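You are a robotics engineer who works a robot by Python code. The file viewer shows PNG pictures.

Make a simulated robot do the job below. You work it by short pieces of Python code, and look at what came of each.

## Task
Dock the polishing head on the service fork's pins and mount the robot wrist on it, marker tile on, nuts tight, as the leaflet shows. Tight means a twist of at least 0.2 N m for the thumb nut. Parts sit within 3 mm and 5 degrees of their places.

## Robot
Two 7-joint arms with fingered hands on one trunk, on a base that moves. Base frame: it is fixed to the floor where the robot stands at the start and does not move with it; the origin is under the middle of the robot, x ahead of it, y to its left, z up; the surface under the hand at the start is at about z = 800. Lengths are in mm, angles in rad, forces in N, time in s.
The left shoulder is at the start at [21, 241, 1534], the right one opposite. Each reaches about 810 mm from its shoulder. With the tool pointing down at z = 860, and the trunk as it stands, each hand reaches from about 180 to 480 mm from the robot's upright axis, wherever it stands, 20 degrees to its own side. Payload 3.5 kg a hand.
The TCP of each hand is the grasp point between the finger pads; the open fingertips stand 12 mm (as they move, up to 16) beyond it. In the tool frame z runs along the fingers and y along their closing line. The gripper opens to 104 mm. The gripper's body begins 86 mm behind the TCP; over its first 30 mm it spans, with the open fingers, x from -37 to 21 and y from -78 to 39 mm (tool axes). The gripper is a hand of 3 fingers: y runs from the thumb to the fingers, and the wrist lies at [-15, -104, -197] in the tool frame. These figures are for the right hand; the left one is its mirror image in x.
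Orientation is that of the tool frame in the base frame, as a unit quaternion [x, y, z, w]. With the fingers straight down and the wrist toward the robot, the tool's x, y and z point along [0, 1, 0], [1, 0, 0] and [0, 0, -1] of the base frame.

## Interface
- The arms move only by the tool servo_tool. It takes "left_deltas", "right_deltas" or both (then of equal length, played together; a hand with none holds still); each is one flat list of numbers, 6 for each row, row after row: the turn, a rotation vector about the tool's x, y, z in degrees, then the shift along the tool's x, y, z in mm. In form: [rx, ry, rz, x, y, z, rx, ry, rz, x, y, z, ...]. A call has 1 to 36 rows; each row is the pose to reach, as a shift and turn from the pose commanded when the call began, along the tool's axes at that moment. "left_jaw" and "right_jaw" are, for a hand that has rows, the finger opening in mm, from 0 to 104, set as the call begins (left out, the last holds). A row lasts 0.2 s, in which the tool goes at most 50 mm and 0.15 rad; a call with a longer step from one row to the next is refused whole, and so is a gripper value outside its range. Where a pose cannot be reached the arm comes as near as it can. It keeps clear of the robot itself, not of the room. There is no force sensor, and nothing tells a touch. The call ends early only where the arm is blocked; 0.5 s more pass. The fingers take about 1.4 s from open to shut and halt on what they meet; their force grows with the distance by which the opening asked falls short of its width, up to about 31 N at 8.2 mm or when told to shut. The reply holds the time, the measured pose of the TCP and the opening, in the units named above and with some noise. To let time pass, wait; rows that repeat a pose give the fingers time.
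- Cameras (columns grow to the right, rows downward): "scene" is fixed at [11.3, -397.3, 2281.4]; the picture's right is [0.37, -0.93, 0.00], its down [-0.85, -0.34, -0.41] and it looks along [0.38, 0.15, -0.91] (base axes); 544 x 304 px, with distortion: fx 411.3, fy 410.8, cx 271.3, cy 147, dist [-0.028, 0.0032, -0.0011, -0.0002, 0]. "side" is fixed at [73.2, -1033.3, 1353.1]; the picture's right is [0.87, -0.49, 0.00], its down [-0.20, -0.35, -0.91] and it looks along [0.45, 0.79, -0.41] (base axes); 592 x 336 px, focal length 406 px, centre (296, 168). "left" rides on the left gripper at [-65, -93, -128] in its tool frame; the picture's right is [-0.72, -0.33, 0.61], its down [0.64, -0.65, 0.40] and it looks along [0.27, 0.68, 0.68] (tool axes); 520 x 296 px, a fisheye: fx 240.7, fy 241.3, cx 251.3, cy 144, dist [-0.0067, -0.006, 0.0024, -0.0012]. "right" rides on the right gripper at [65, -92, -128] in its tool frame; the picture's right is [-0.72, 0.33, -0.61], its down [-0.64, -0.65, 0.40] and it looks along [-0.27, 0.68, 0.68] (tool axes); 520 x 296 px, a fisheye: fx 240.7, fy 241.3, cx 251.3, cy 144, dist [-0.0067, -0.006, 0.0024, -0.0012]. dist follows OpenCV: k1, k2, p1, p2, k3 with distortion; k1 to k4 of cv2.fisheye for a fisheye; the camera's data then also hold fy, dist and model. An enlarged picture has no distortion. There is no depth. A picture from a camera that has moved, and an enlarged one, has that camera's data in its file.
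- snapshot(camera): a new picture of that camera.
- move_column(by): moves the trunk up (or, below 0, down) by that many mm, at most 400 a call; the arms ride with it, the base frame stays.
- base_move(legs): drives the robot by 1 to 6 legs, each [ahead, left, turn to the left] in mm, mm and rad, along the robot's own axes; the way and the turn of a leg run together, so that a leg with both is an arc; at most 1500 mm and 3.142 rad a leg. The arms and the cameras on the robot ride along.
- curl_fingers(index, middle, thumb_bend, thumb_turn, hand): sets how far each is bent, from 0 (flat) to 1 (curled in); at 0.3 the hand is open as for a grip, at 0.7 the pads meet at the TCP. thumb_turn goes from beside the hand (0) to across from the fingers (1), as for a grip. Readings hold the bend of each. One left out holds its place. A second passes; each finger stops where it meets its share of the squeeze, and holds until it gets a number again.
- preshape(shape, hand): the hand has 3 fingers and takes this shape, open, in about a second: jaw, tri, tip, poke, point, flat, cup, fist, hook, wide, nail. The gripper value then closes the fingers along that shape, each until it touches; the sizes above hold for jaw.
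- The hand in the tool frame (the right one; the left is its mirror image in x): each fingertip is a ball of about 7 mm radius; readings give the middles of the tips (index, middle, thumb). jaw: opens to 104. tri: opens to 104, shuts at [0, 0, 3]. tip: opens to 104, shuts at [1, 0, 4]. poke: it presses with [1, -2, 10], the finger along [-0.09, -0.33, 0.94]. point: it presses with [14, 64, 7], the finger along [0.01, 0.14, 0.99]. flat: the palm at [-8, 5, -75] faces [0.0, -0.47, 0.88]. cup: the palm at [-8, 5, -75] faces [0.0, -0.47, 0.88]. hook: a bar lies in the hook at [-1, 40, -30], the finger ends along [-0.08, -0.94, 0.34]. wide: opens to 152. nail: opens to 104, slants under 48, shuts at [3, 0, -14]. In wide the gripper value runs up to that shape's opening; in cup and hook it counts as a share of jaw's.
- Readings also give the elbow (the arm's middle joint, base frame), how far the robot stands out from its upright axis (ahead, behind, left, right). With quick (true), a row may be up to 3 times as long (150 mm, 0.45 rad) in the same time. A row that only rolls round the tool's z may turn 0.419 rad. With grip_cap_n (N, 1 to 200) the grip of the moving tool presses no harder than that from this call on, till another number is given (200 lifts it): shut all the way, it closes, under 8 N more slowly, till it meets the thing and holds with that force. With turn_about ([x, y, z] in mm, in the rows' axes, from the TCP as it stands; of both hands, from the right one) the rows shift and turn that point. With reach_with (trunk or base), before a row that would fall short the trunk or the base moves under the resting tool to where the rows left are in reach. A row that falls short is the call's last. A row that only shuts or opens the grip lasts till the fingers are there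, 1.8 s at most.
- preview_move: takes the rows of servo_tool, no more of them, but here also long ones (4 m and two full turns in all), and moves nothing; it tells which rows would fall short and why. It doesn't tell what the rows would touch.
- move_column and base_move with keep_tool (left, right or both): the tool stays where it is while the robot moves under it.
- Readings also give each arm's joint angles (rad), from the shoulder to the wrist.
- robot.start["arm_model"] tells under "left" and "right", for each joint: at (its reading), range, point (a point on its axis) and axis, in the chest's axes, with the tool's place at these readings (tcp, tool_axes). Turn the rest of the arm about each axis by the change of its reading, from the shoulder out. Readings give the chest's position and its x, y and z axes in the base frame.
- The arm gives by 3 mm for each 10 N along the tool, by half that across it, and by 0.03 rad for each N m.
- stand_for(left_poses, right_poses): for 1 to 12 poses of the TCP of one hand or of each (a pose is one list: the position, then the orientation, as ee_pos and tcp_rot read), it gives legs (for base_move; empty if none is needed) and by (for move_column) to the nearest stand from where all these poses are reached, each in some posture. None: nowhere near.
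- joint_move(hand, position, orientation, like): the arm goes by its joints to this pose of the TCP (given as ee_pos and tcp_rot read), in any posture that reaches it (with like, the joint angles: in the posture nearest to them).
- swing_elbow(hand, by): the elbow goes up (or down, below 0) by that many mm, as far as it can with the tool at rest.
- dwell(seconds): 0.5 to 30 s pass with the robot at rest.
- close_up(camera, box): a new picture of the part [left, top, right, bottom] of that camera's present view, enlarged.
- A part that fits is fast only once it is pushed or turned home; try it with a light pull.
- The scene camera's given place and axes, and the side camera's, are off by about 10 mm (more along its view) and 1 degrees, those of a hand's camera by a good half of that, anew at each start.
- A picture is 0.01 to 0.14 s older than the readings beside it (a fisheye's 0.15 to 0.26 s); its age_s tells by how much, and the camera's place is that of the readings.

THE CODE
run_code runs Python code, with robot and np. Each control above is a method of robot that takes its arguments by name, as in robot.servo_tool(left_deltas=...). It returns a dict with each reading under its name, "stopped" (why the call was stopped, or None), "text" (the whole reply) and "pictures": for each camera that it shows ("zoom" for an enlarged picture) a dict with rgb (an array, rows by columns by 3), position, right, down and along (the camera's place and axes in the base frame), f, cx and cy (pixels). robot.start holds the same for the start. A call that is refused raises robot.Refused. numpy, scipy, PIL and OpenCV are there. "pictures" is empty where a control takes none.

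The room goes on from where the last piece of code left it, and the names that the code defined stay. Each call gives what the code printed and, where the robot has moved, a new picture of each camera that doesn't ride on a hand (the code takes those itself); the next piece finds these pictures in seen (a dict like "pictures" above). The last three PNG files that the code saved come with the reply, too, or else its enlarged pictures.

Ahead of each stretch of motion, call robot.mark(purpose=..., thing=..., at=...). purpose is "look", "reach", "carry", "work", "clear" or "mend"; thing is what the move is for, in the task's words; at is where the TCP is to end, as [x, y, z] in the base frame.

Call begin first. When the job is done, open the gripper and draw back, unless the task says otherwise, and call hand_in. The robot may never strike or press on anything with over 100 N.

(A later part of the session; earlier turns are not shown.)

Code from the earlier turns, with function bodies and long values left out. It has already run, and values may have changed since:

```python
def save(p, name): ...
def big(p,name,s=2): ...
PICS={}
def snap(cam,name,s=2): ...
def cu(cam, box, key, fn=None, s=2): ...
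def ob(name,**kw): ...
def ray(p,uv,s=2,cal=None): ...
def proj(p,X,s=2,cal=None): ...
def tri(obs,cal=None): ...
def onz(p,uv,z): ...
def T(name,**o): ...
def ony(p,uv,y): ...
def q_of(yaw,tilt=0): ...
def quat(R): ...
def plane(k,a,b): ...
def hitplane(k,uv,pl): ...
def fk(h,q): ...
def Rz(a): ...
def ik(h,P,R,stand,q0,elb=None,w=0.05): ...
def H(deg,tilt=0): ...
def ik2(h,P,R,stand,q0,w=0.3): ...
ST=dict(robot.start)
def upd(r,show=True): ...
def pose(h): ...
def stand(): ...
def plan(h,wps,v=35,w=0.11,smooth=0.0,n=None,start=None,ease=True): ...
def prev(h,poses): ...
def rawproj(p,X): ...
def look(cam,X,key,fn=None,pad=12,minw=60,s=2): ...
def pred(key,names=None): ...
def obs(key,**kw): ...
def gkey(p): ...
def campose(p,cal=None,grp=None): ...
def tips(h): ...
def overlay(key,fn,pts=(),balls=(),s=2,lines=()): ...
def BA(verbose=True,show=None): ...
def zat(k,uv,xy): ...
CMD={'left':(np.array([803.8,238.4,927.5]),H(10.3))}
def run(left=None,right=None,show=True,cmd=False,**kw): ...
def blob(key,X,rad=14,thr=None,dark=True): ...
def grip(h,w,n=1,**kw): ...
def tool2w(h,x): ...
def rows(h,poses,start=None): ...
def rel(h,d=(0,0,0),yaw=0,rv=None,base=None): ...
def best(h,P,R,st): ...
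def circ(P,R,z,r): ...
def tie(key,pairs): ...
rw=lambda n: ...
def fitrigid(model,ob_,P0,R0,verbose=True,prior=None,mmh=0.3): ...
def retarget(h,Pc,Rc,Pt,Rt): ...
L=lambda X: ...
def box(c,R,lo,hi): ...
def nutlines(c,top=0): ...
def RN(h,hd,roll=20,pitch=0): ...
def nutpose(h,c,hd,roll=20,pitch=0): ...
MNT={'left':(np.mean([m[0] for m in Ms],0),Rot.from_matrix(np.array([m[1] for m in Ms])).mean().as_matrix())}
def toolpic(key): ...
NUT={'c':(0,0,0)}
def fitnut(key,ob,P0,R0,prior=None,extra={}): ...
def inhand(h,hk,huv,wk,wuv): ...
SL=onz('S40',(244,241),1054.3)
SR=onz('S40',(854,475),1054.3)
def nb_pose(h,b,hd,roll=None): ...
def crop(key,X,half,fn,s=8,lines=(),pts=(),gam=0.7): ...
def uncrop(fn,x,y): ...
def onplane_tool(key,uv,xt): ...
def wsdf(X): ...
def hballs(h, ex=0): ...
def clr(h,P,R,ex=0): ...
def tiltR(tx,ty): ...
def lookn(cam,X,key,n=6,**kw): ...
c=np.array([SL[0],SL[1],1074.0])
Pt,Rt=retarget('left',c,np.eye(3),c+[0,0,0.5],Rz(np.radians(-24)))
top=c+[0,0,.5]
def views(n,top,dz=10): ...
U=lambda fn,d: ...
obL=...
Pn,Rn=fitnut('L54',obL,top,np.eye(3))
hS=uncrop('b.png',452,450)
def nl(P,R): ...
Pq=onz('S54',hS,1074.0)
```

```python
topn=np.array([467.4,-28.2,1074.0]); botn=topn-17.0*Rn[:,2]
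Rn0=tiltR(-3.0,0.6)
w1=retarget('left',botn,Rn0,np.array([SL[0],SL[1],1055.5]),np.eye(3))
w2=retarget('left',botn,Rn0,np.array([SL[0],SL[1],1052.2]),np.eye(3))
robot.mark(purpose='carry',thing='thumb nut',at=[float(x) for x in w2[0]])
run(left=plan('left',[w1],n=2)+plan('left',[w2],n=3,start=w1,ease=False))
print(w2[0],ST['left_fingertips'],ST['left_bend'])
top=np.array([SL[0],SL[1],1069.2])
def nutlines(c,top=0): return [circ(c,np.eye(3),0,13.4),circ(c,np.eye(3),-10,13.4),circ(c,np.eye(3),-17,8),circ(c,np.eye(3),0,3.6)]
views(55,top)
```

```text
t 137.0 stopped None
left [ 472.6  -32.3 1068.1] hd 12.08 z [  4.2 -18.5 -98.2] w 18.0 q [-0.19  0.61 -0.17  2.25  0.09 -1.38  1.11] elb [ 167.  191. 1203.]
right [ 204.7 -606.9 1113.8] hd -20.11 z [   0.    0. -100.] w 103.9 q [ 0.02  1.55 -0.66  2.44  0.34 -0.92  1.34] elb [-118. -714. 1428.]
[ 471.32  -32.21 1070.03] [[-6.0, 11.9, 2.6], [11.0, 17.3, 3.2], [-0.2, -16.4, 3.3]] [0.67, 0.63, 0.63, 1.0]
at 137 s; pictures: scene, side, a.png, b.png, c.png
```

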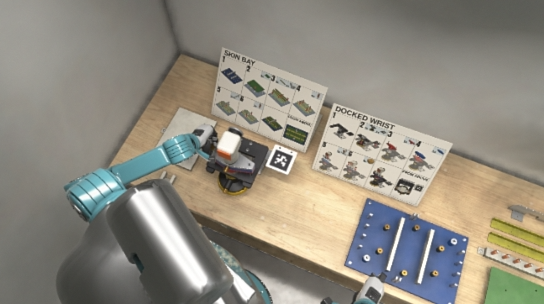

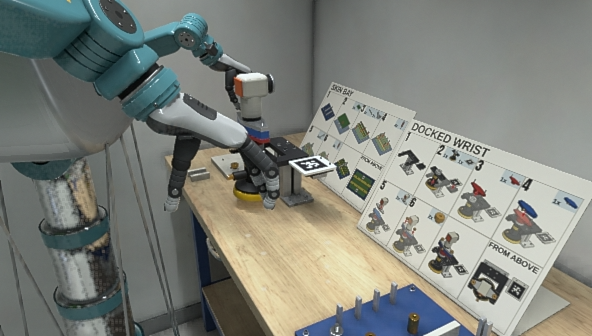

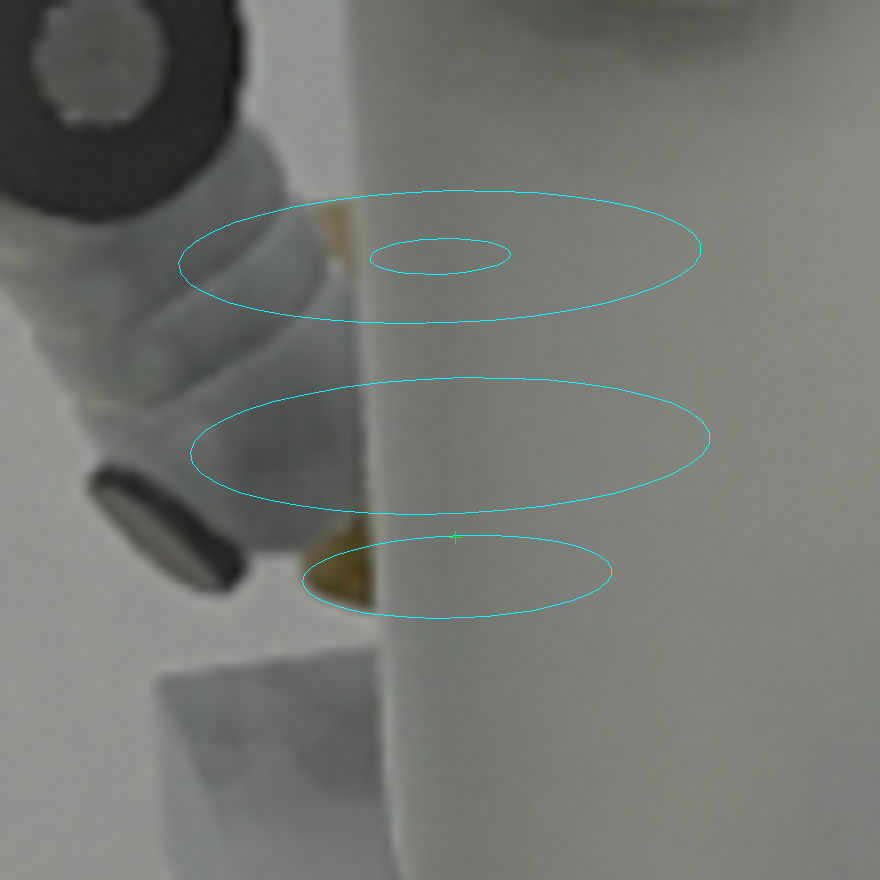

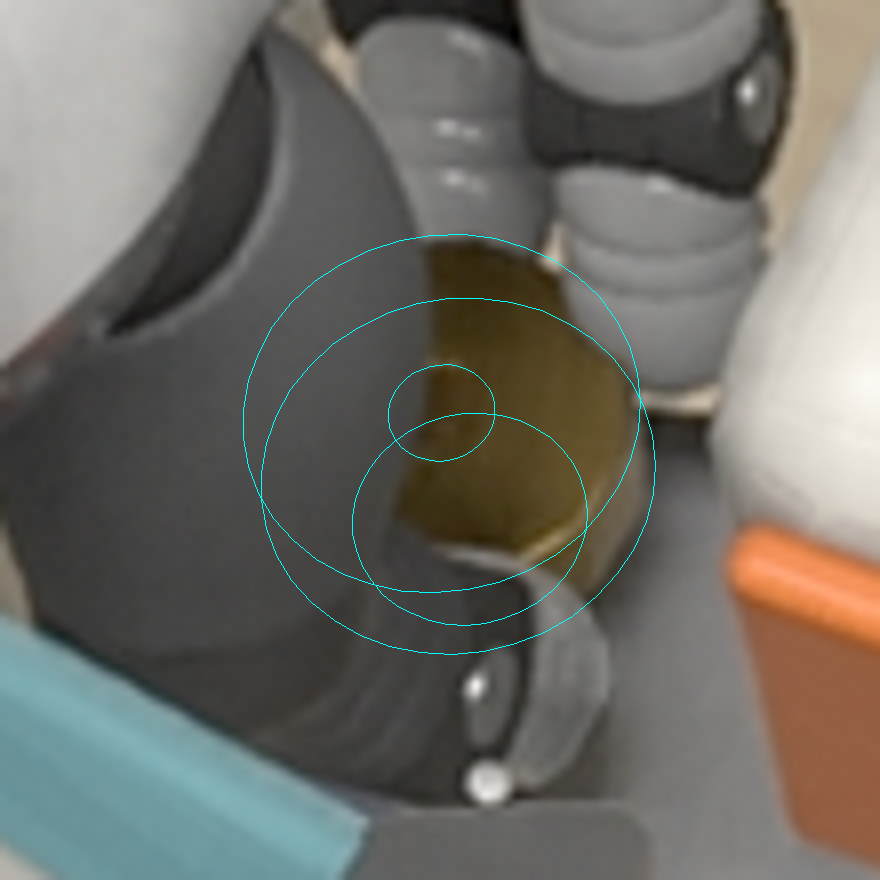

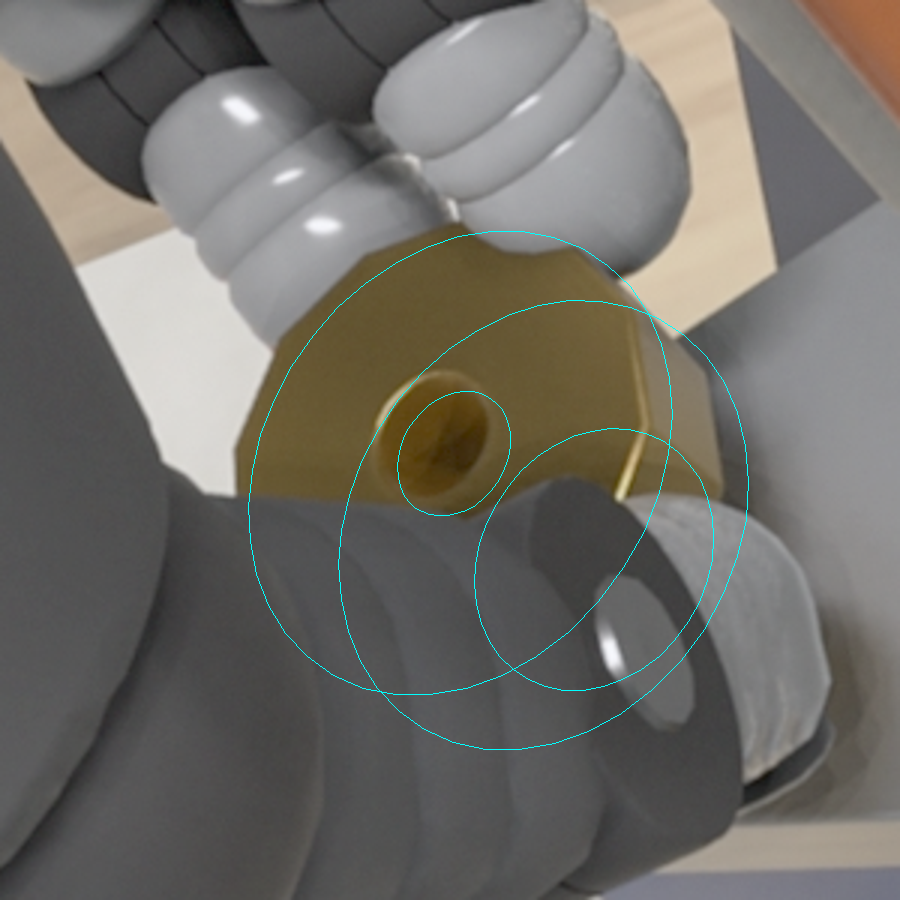

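```python
def spin(h,axis,yaw,dz=0,n=None,start=None,w=0.13,dxy=(0,0)):
    P,R=start if start else pose(h); a=np.array([axis[0],axis[1],P[2]])
    if n is None: n=int(np.ceil(abs(np.radians(yaw))/w))+1
    sp=np.ones(n)
    if n>=4: sp[0]=sp[-1]=.5
    t=np.cumsum(sp)/sp.sum()
    return [(a+Rz(np.radians(yaw*u))@(P-a)+np.array([dxy[0],dxy[1],dz])*u,Rz(np.radians(yaw*u))@R) for u in t]
# best estimate of the true TCP: mean of the planned and the measured pose
Pm,Rm=pose('left'); Ptrue=0.5*(Pm+w2[0]); off=Pm-Ptrue
ax=SL+off
ps=spin('left',ax,-38,-3.0)
print(clr('left',*ps[-1]))
robot.mark(purpose='work',thing='thumb nut',at=[float(x) for x in ps[-1][0]])
run(left=ps)
print(ST['left_fingertips'],ST['left_bend'])
top=np.array([SL[0],SL[1],1066.2]); views(56,top)
```

```text
(np.float64(8.9), np.int64(9))
t 138.6 stopped None
left [ 467.6  -33.1 1066.2] hd -25.89 z [ -7.2 -17.  -98.3] w 17.4 q [-0.2   0.98 -0.18  2.13  0.69 -0.9   0.57] elb [ 208.  263. 1279.]
right [ 204.4 -606.6 1113.9] hd -20.04 z [  -0.2   -0.1 -100. ] w 103.9 q [ 0.02  1.55 -0.66  2.44  0.34 -0.92  1.34] elb [-118. -714. 1428.]
[[-5.3, 11.5, 3.6], [11.2, 15.7, 3.0], [-0.6, -17.8, 3.0]] [0.67, 0.63, 0.63, 1.0]
at 139 s; pictures: scene, side, a.png, b.png, c.png
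```

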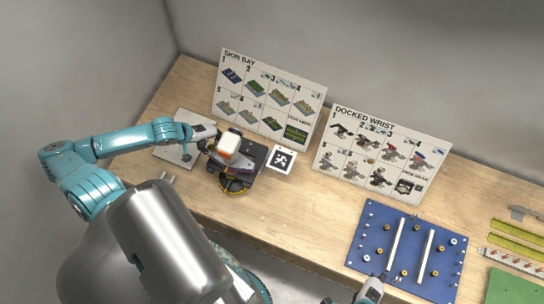

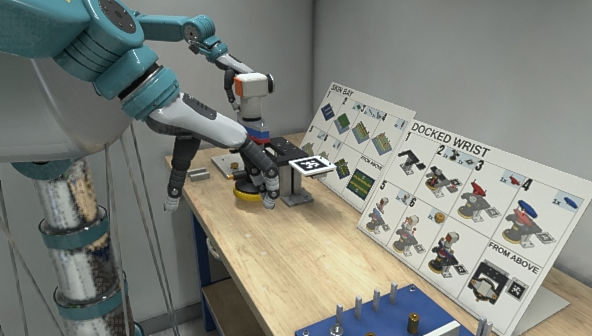

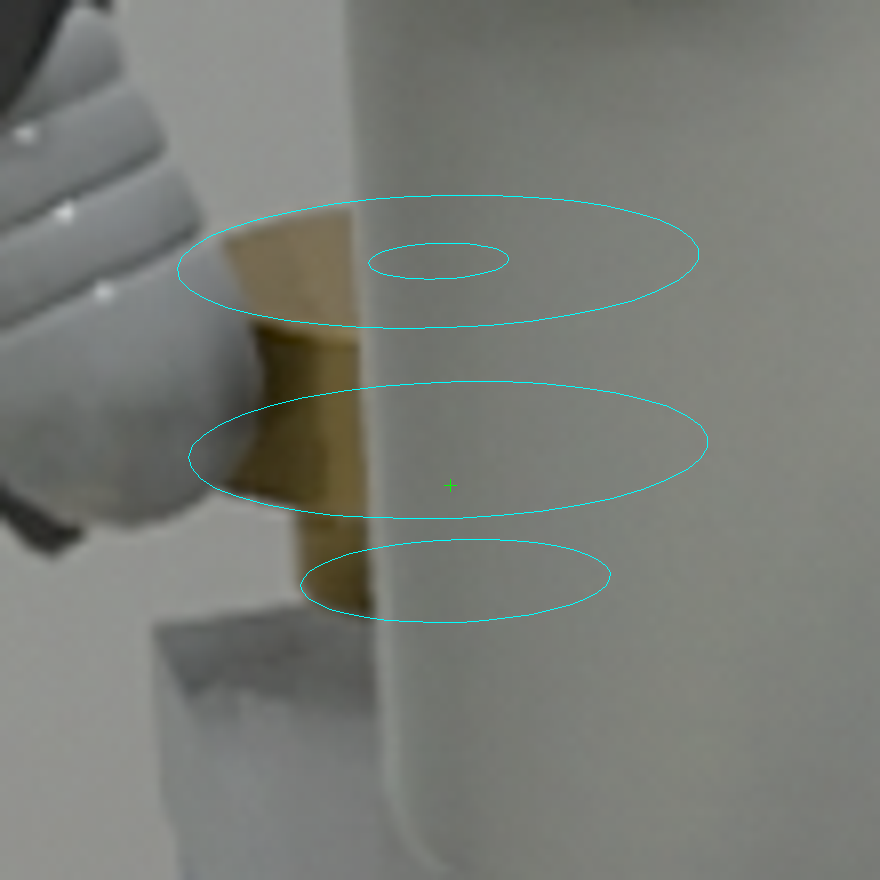

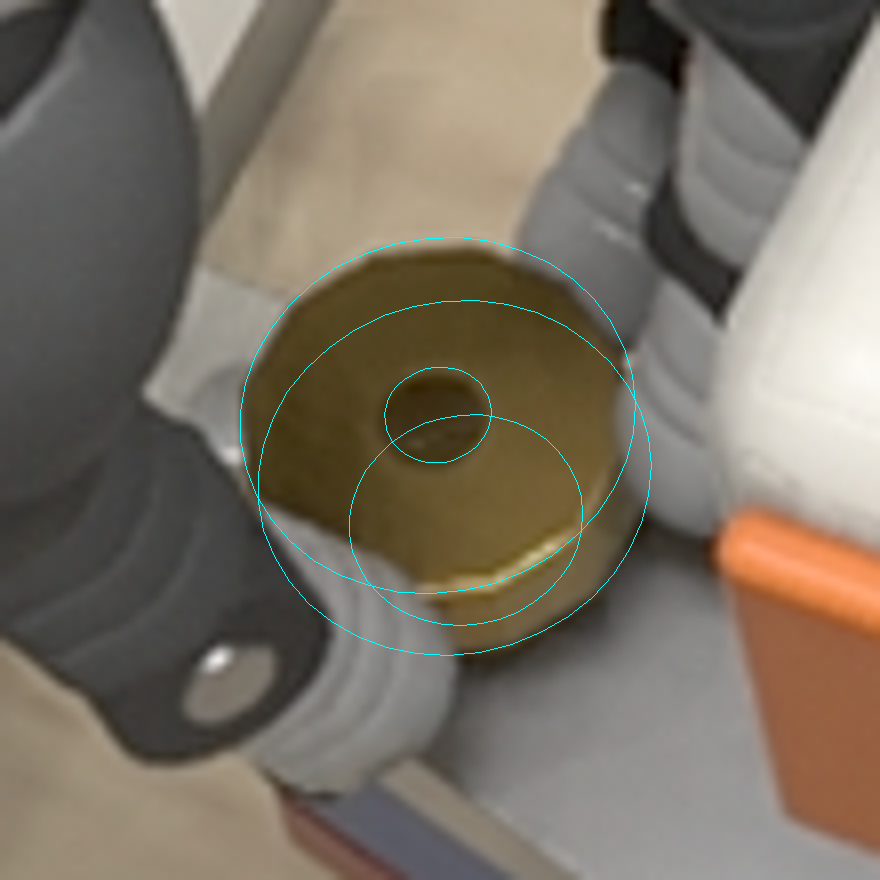

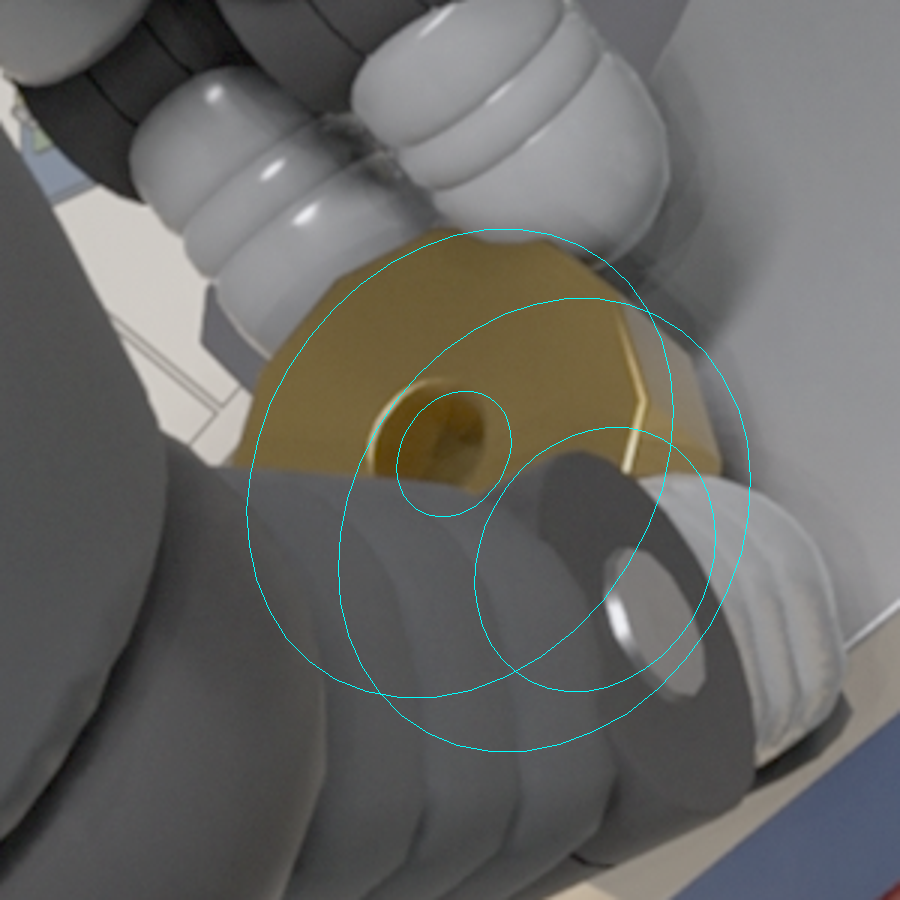

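```python
CH={'left':np.array([2.2,0.7,2.8]),'right':np.array([-2.2,0.7,2.8])}
def gp(h,stud,zmid,hd,roll=13,pitch=0):
    R=RN(h,hd,roll,pitch); return (np.array([stud[0],stud[1],zmid])-R@CH[h],R)
for roll in (8,12,16,20):
  for pitch in (-6,0,6):
    print(roll,pitch,[ (hd,float(clr('left',*gp('left',SL,1057,hd,roll,pitch),3)[0])) for hd in (60,50,45,40,30,-20,-30,-40,-50,-60)])
q0=np.array(ST['left_joint angles'])
for hd in (-45,-30,0,20,40,50):
    q,e,pts_,m=ik2('left',*gp('left',SL,1057,hd,14),stand(),q0); q0=q; print(hd,q.round(2),round(e,1),round(m,2))
```

```text
8 -6 [(60, 1.7), (50, 5.6), (45, 7.8), (40, 10.1), (30, 15.3), (-20, 13.3), (-30, 5.9), (-40, -1.7), (-50, -7.5), (-60, -11.9)]
8 0 [(60, -3.5), (50, 0.8), (45, 3.3), (40, 6.1), (30, 12.3), (-20, 15.0), (-30, 8.4), (-40, 2.7), (-50, -2.1), (-60, -5.9)]
8 6 [(60, -8.3), (50, -3.6), (45, -0.6), (40, 2.9), (30, 10.4), (-20, 15.9), (-30, 9.9), (-40, 5.0), (-50, 0.9), (-60, -2.1)]
12 -6 [(60, 3.7), (50, 8.0), (45, 10.2), (40, 12.6), (30, 18.0), (-20, 17.2), (-30, 9.9), (-40, 2.2), (-50, -4.8), (-60, -9.8)]
12 0 [(60, -1.7), (50, 3.2), (45, 6.0), (40, 9.1), (30, 15.8), (-20, 18.5), (-30, 11.7), (-40, 5.8), (-50, 0.9), (-60, -3.6)]
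12 6 [(60, -6.6), (50, -1.2), (45, 2.3), (40, 6.0), (30, 13.7), (-20, 18.7), (-30, 12.5), (-40, 7.1), (-50, 2.6), (-60, -0.8)]
16 -6 [(60, 5.6), (50, 9.9), (45, 12.2), (40, 14.9), (30, 20.6), (-20, 21.2), (-30, 13.6), (-40, 6.1), (-50, -1.6), (-60, -7.6)]
16 0 [(60, 0.1), (50, 5.7), (45, 8.9), (40, 12.3), (30, 19.3), (-20, 21.0), (-30, 14.0), (-40, 7.8), (-50, 3.0), (-60, -1.3)]
16 6 [(60, -4.9), (50, 1.6), (45, 5.3), (40, 9.2), (30, 17.0), (-20, 21.6), (-30, 15.2), (-40, 9.3), (-50, 4.5), (-60, 0.5)]
20 -6 [(60, 7.2), (50, 11.7), (45, 14.4), (40, 17.2), (30, 22.4), (-20, 21.6), (-30, 16.4), (-40, 9.8), (-50, 1.9), (-60, -5.5)]
20 0 [(60, 2.0), (50, 8.4), (45, 11.9), (40, 15.5), (30, 21.6), (-20, 22.3), (-30, 16.5), (-40, 9.9), (-50, 4.5), (-60, 0.8)]
20 6 [(60, -2.8), (50, 4.4), (45, 8.4), (40, 12.4), (30, 20.4), (-20, 23.1), (-30, 17.9), (-40, 11.7), (-50, 6.4), (-60, 2.0)]
-45 [-0.12  1.05 -0.23  1.94  1.22 -0.82 -0.04] 0.0 0.57
-30 [-0.24  0.92 -0.09  2.05  0.89 -0.88  0.32] 0.0 0.46
0 [-0.3   0.57 -0.01  2.21  0.3  -1.18  0.79] 0.0 0.3
20 [-0.26  0.36 -0.05  2.25 -0.05 -1.38  1.02] 0.0 0.27
40 [-0.19  0.18 -0.1   2.21 -0.36 -1.56  1.22] 0.0 0.3
50 [-0.15  0.03 -0.07  2.17 -0.54 -1.6   1.25] 0.0 0.34
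at 139 s; pictures: none, as the robot has not moved
```

```python
robot.mark(purpose='work',thing='thumb nut',at=[float(x) for x in pose('left')[0]])
grip('left',36)
top=np.array([SL[0],SL[1],1063.0]); views(57,top)
```

```text
t 139.8 stopped None
left [ 469.   -32.5 1064.9] hd -25.80 z [ -7.4 -17.1 -98.3] w 36.5 q [-0.2   0.98 -0.18  2.12  0.69 -0.89  0.57] elb [ 207.  265. 1280.]
right [ 204.6 -606.9 1113.8] hd -20.11 z [   0.    0. -100.] w 103.9 q [ 0.02  1.55 -0.66  2.44  0.34 -0.92  1.34] elb [-118. -714. 1428.]
[[-4.4, 23.9, 4.1], [10.5, 24.9, 3.4], [0.4, -27.7, 2.9]] [0.57, 0.57, 0.55, 1.0]
at 140 s; pictures: scene, side, a.png, b.png, c.png
```

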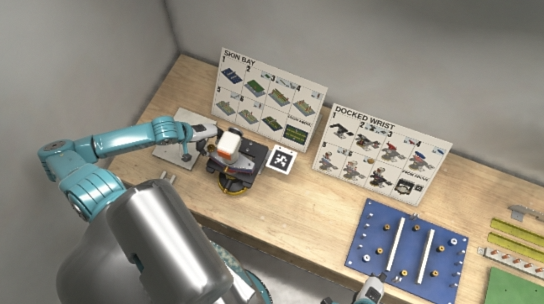

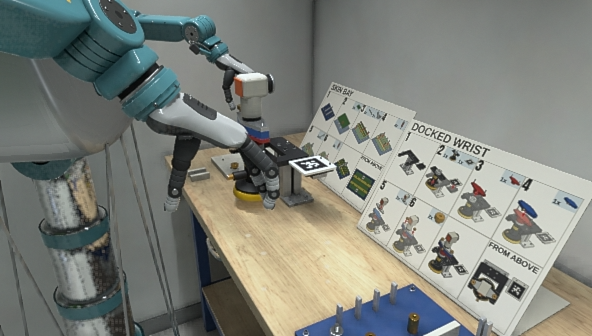

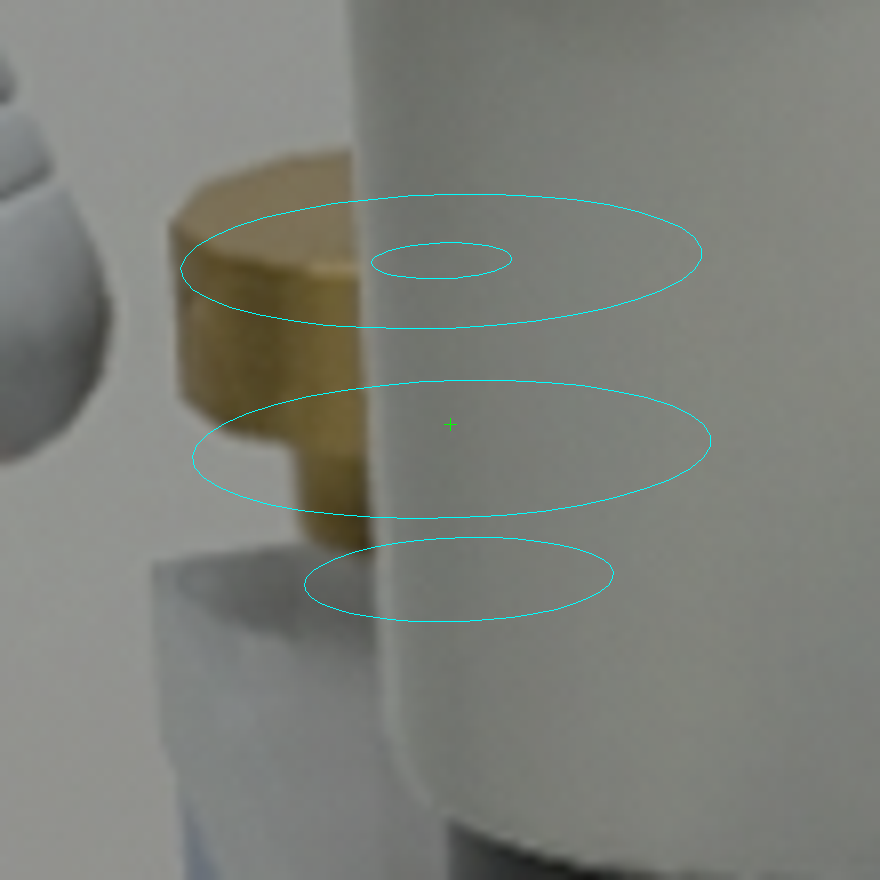

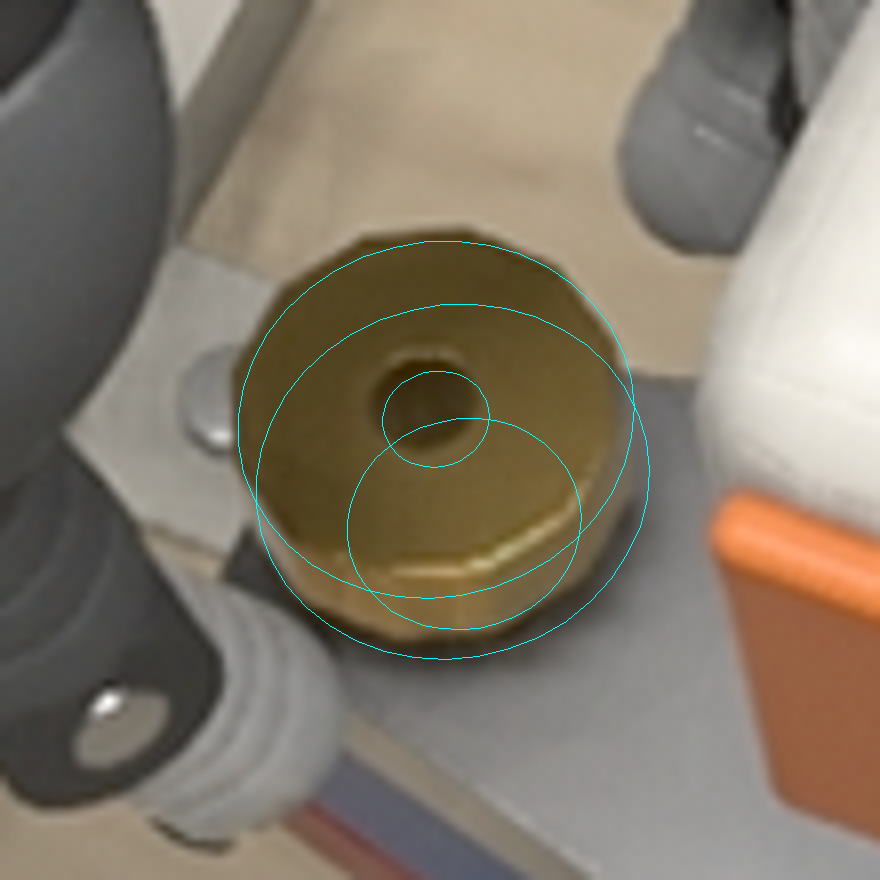

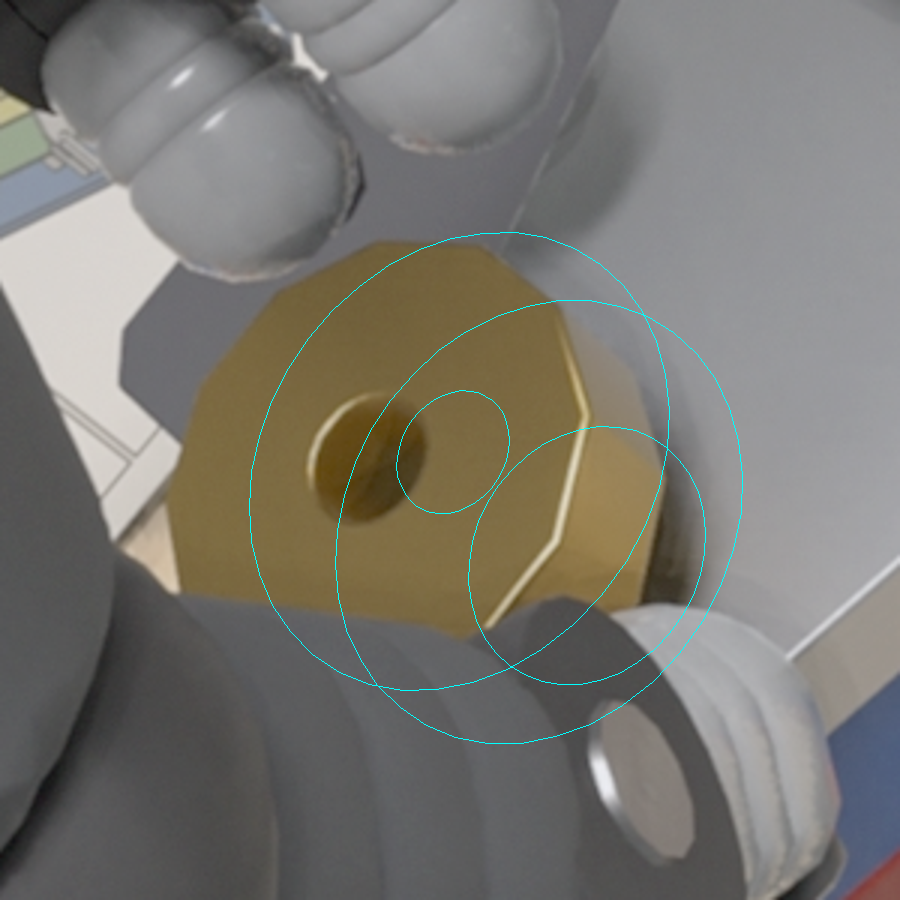

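```python
DBOX=None
def sideref(key,box,n=8):
    acc=[]
    for i in range(n):
        q,_=cu('side',box,key); acc.append(np.asarray(q['rgb'],float))
    PICS[key]['rgb']=np.mean(acc,0); return PICS[key]
p=dict(robot.snapshot(camera='side')['pictures']['side']); p['cam']='side'
uv=rawproj(p,[SL,SR]); print(uv)
DBOX=[205,90,295,141]
sideref('Dr0',DBOX)
obL=U('c.png',dict(c=(368,457),t0=(587,415),t1=(563,310),t2=(480,245),t3=(380,240),t4=(280,288),t5=(203,382),t6=(167,500),t11=(558,540),b0=(668,487)))
Pn,Rn=fitnut('L57',obL,np.array([469,-27.7,1065.8]),np.eye(3))
P,R=PICS['L57']['tool']; print('top in tool',R.T@(Pn-P))
crop('Dr0',SL+[-8,0,0],45,'a.png',s=10,gam=.6,lines=nutlines(np.array([SL[0]-.3,SL[1]+.2,1065.8])))
print(MNT)
```

```text
[[242.12 109.34]
 [262.7  122.29]]
P [ 470.6   -24.65 1066.65] yaw -138.32 up [ 0.87 -0.63] res 1.3 sd [0.72 0.73 0.32] [0.59 0.06 0.81]
   L57 {'c': [1.0, 1.0], 't0': [1.0, 0.0], 't1': [-2.0, -2.0], 't2': [2.0, -0.0], 't3': [1.0, 0.0], 't4': [0.0, 2.0], 't5': [-1.0, 1.0], 't6': [-1.0, -1.0], 't11': [-1.0, 1.0], 'b0': [-1.0, -2.0]}
top in tool [ 7.3  -1.96 -3.18]
{'left': (array([ -64.68,  -91.31, -129.6 ]), array([[-0.72,  0.64,  0.27],
       [-0.33, -0.65,  0.68],
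       [ 0.61,  0.4 ,  0.68]]))}
at 140 s; pictures: a.png
```

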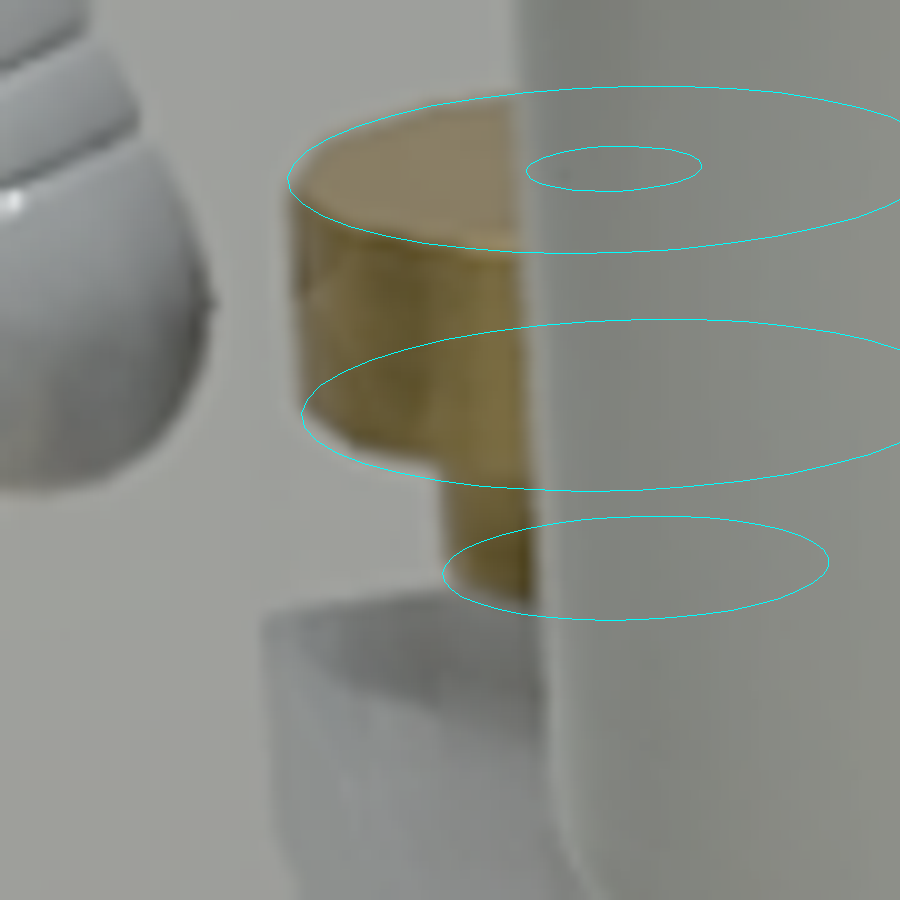

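```python
P,R=pose('left'); tk=toolpic('L57')
Pt_,Rt_=fitrigid(NUT,{tk:obL},R.T@(Pn-P),R.T@Rn,mmh=0.1)
AXL=np.array([468.7,-27.5]); topw=np.array([*AXL,1065.7])
print('top in tool',Pt_,'-> true TCP',topw-R@Pt_,'measured',P)
for i in range(6):
    r=robot.close_up(camera='left',box=[200,100,300,200]); print(r.get('left_ee_pos'),r['pictures']['zoom']['position'])
```

```text
P [ 6.9 -2.  -1. ] yaw -157.14 up [-10.94   1.43] res 0.8 sd [1.07 1.   0.52] [0.59 0.78 1.1 ]
   L57t {'c': [1.0, 1.0], 't0': [1.0, 0.0], 't1': [-2.0, -2.0], 't2': [2.0, -0.0], 't3': [1.0, 0.0], 't4': [0.0, 2.0], 't5': [-1.0, 1.0], 't6': [-1.0, -1.0], 't11': [-1.0, 1.0], 'b0': [-1.0, -2.0]}
top in tool [ 6.9 -2.  -1. ] -> true TCP [ 467.47  -34.64 1066.01] measured [ 469.   -32.5 1064.9]
None [ 368.1  -27.2 1204.8]
None [ 368.1  -27.2 1204.8]
None [ 368.1  -27.2 1204.8]
None [ 368.1  -27.2 1204.8]
None [ 368.1  -27.2 1204.8]
None [ 368.1  -27.2 1204.8]
at 140 s; pictures: 514_zoom.png, 515_zoom.png, 516_zoom.png
```

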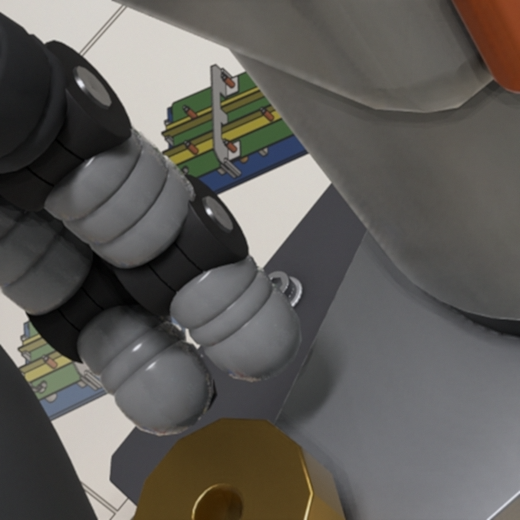

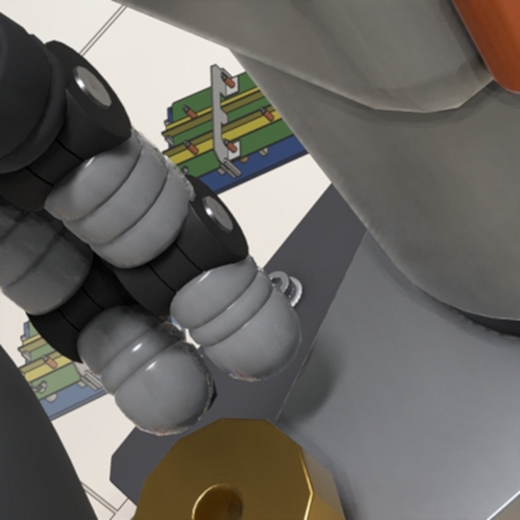

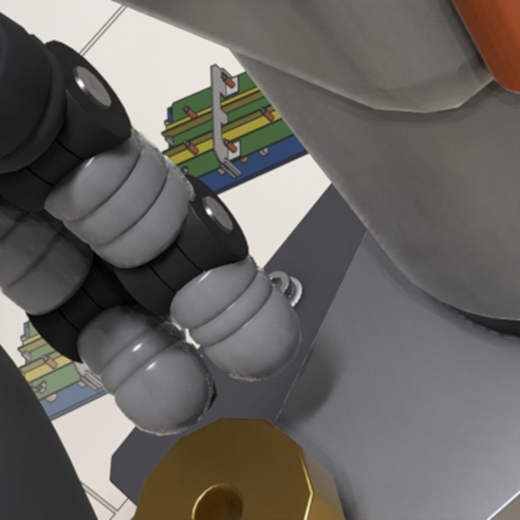

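```python
Ptr=np.array([467.9,-33.8,1065.7])
B=[(Ptr+R@np.array(t),7) for t in ST['left_fingertips']]
overlay('S57','b.png',balls=B,lines=nutlines(topw)); overlay('D57','a.png',balls=B,lines=nutlines(topw))
overlay(tk,'c.png',balls=[(np.array(t),7) for t in ST['left_fingertips']])
```

```text
at 140 s; pictures: b.png, a.png, c.png
```

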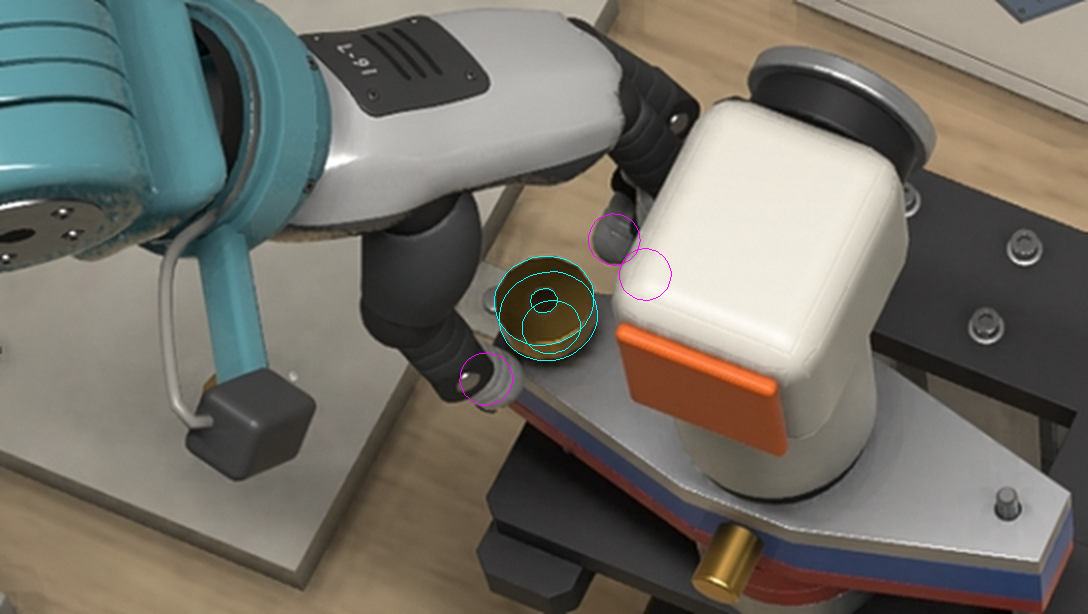

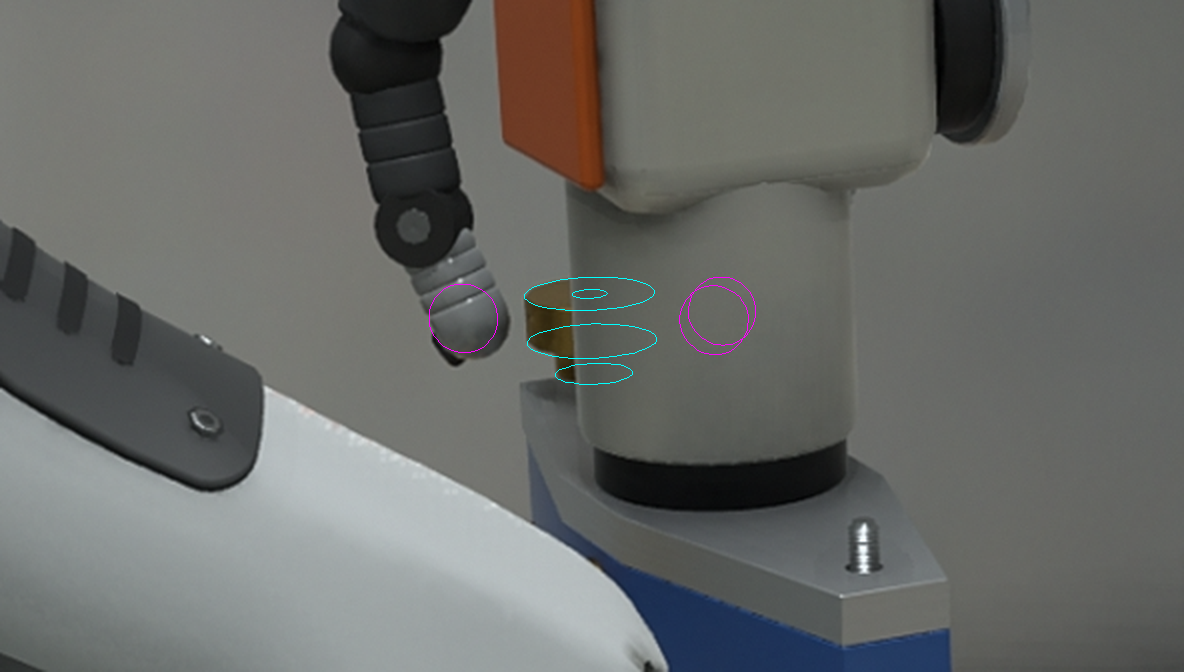

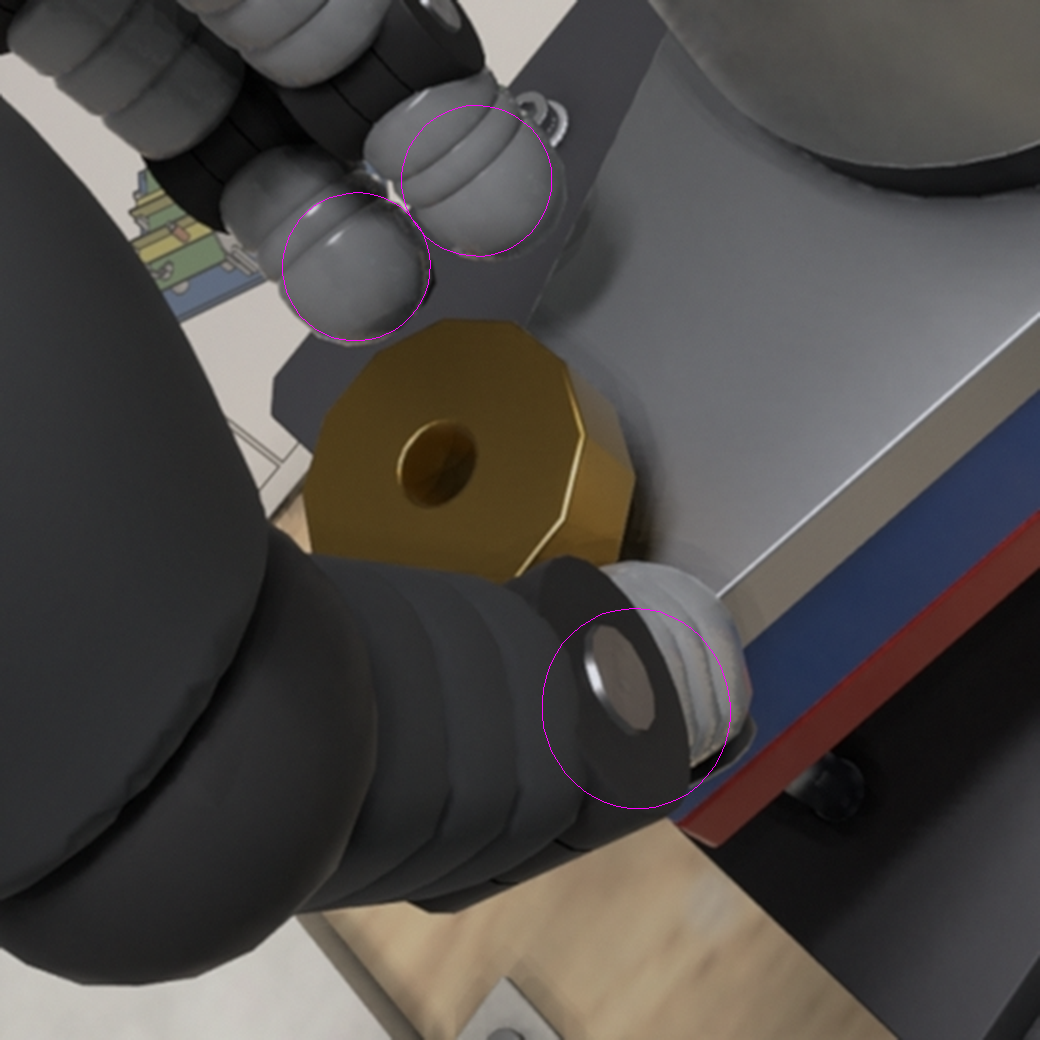

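```python
CH={'left':np.array([2.5,0.0,3.0]),'right':np.array([-2.5,0.0,3.0])}
CMD['left']=(Ptr,R)
def hdof(R): return np.degrees(np.arctan2(R[1,1],R[0,1]))
def arc(h,ax,z0,z1,h0,h1,roll=14,pitch=0,w=8.0):
    n=int(np.ceil(abs(h1-h0)/w))+1; sp=np.ones(n); sp[0]=sp[-1]=.5; t=np.cumsum(sp)/sp.sum()
    return [gp(h,ax,z0+(z1-z0)*u,h0+(h1-h0)*u,roll,pitch) for u in t]
def blend(h,ps,k=3):
    # start from the commanded pose and fade its offset from the path over the first k rows
    return ps
ZM=1061.1
back=arc('left',AXL,ZM,ZM,-26,42,w=7.5)
print([float(clr('left',*p_,6)[0]) for p_ in back],back[0][0],Ptr)
robot.mark(purpose='work',thing='thumb nut',at=[float(x) for x in back[-1][0]])
run(left=back,cmd=True)
fw=arc('left',AXL,ZM,ZM-0.3,42,-38)
robot.mark(purpose='work',thing='thumb nut',at=[float(x) for x in fw[-1][0]])
run(left=[CMD['left']]*2+fw,cmd=True,left_jaw=0,grip_cap_n=10)
print(fw[-1][0],ST['left_fingertips'],ST['left_bend'])
sideref('Dr1',DBOX)
top=np.array([*AXL,1065.7]); views(58,top)
crop('Dr1',SL+[-8,0,0],45,'a.png',s=10,gam=.6,lines=nutlines(np.array([SL[0]-.3,SL[1]+.2,1065.8])))
```

```text
[16.4, 21.7, 27.0, 30.1, 32.0, 29.0, 24.8, 20.0, 15.3, 10.8, 8.7] [ 468.05  -29.07 1064.62] [ 467.9  -33.8 1065.7]
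t 142.4 stopped None
left [ 470.3  -30.  1065.7] hd 41.95 z [ 15.9 -18.4 -97. ] w 37.6 q [-0.14  0.33 -0.19  2.22 -0.29 -1.65  1.39] elb [ 148.  119. 1162.]
right [ 204.6 -606.8 1113.8] hd -20.11 z [   0.    0. -100.] w 103.9 q [ 0.02  1.55 -0.66  2.44  0.34 -0.92  1.34] elb [-118. -714. 1428.]
t 146.0 stopped None
left [ 467.1  -28.2 1063.8] hd -38.14 z [-15.5 -19.  -96.9] w 21.3 q [-0.12  1.12 -0.28  2.    1.09 -0.73  0.23] elb [ 232.  277. 1311.]
right [ 204.3 -606.6 1113.9] hd -19.95 z [   0.2    0.1 -100. ] w 103.9 q [ 0.02  1.55 -0.66  2.44  0.34 -0.92  1.34] elb [-118. -714. 1428.]
[ 467.65  -28.84 1064.32] [[-7.3, 14.7, 3.1], [11.0, 17.8, 4.5], [-1.1, -17.9, 3.2]] [0.65, 0.62, 0.62, 1.0]
at 146 s; pictures: scene, side, b.png, c.png, a.png
```

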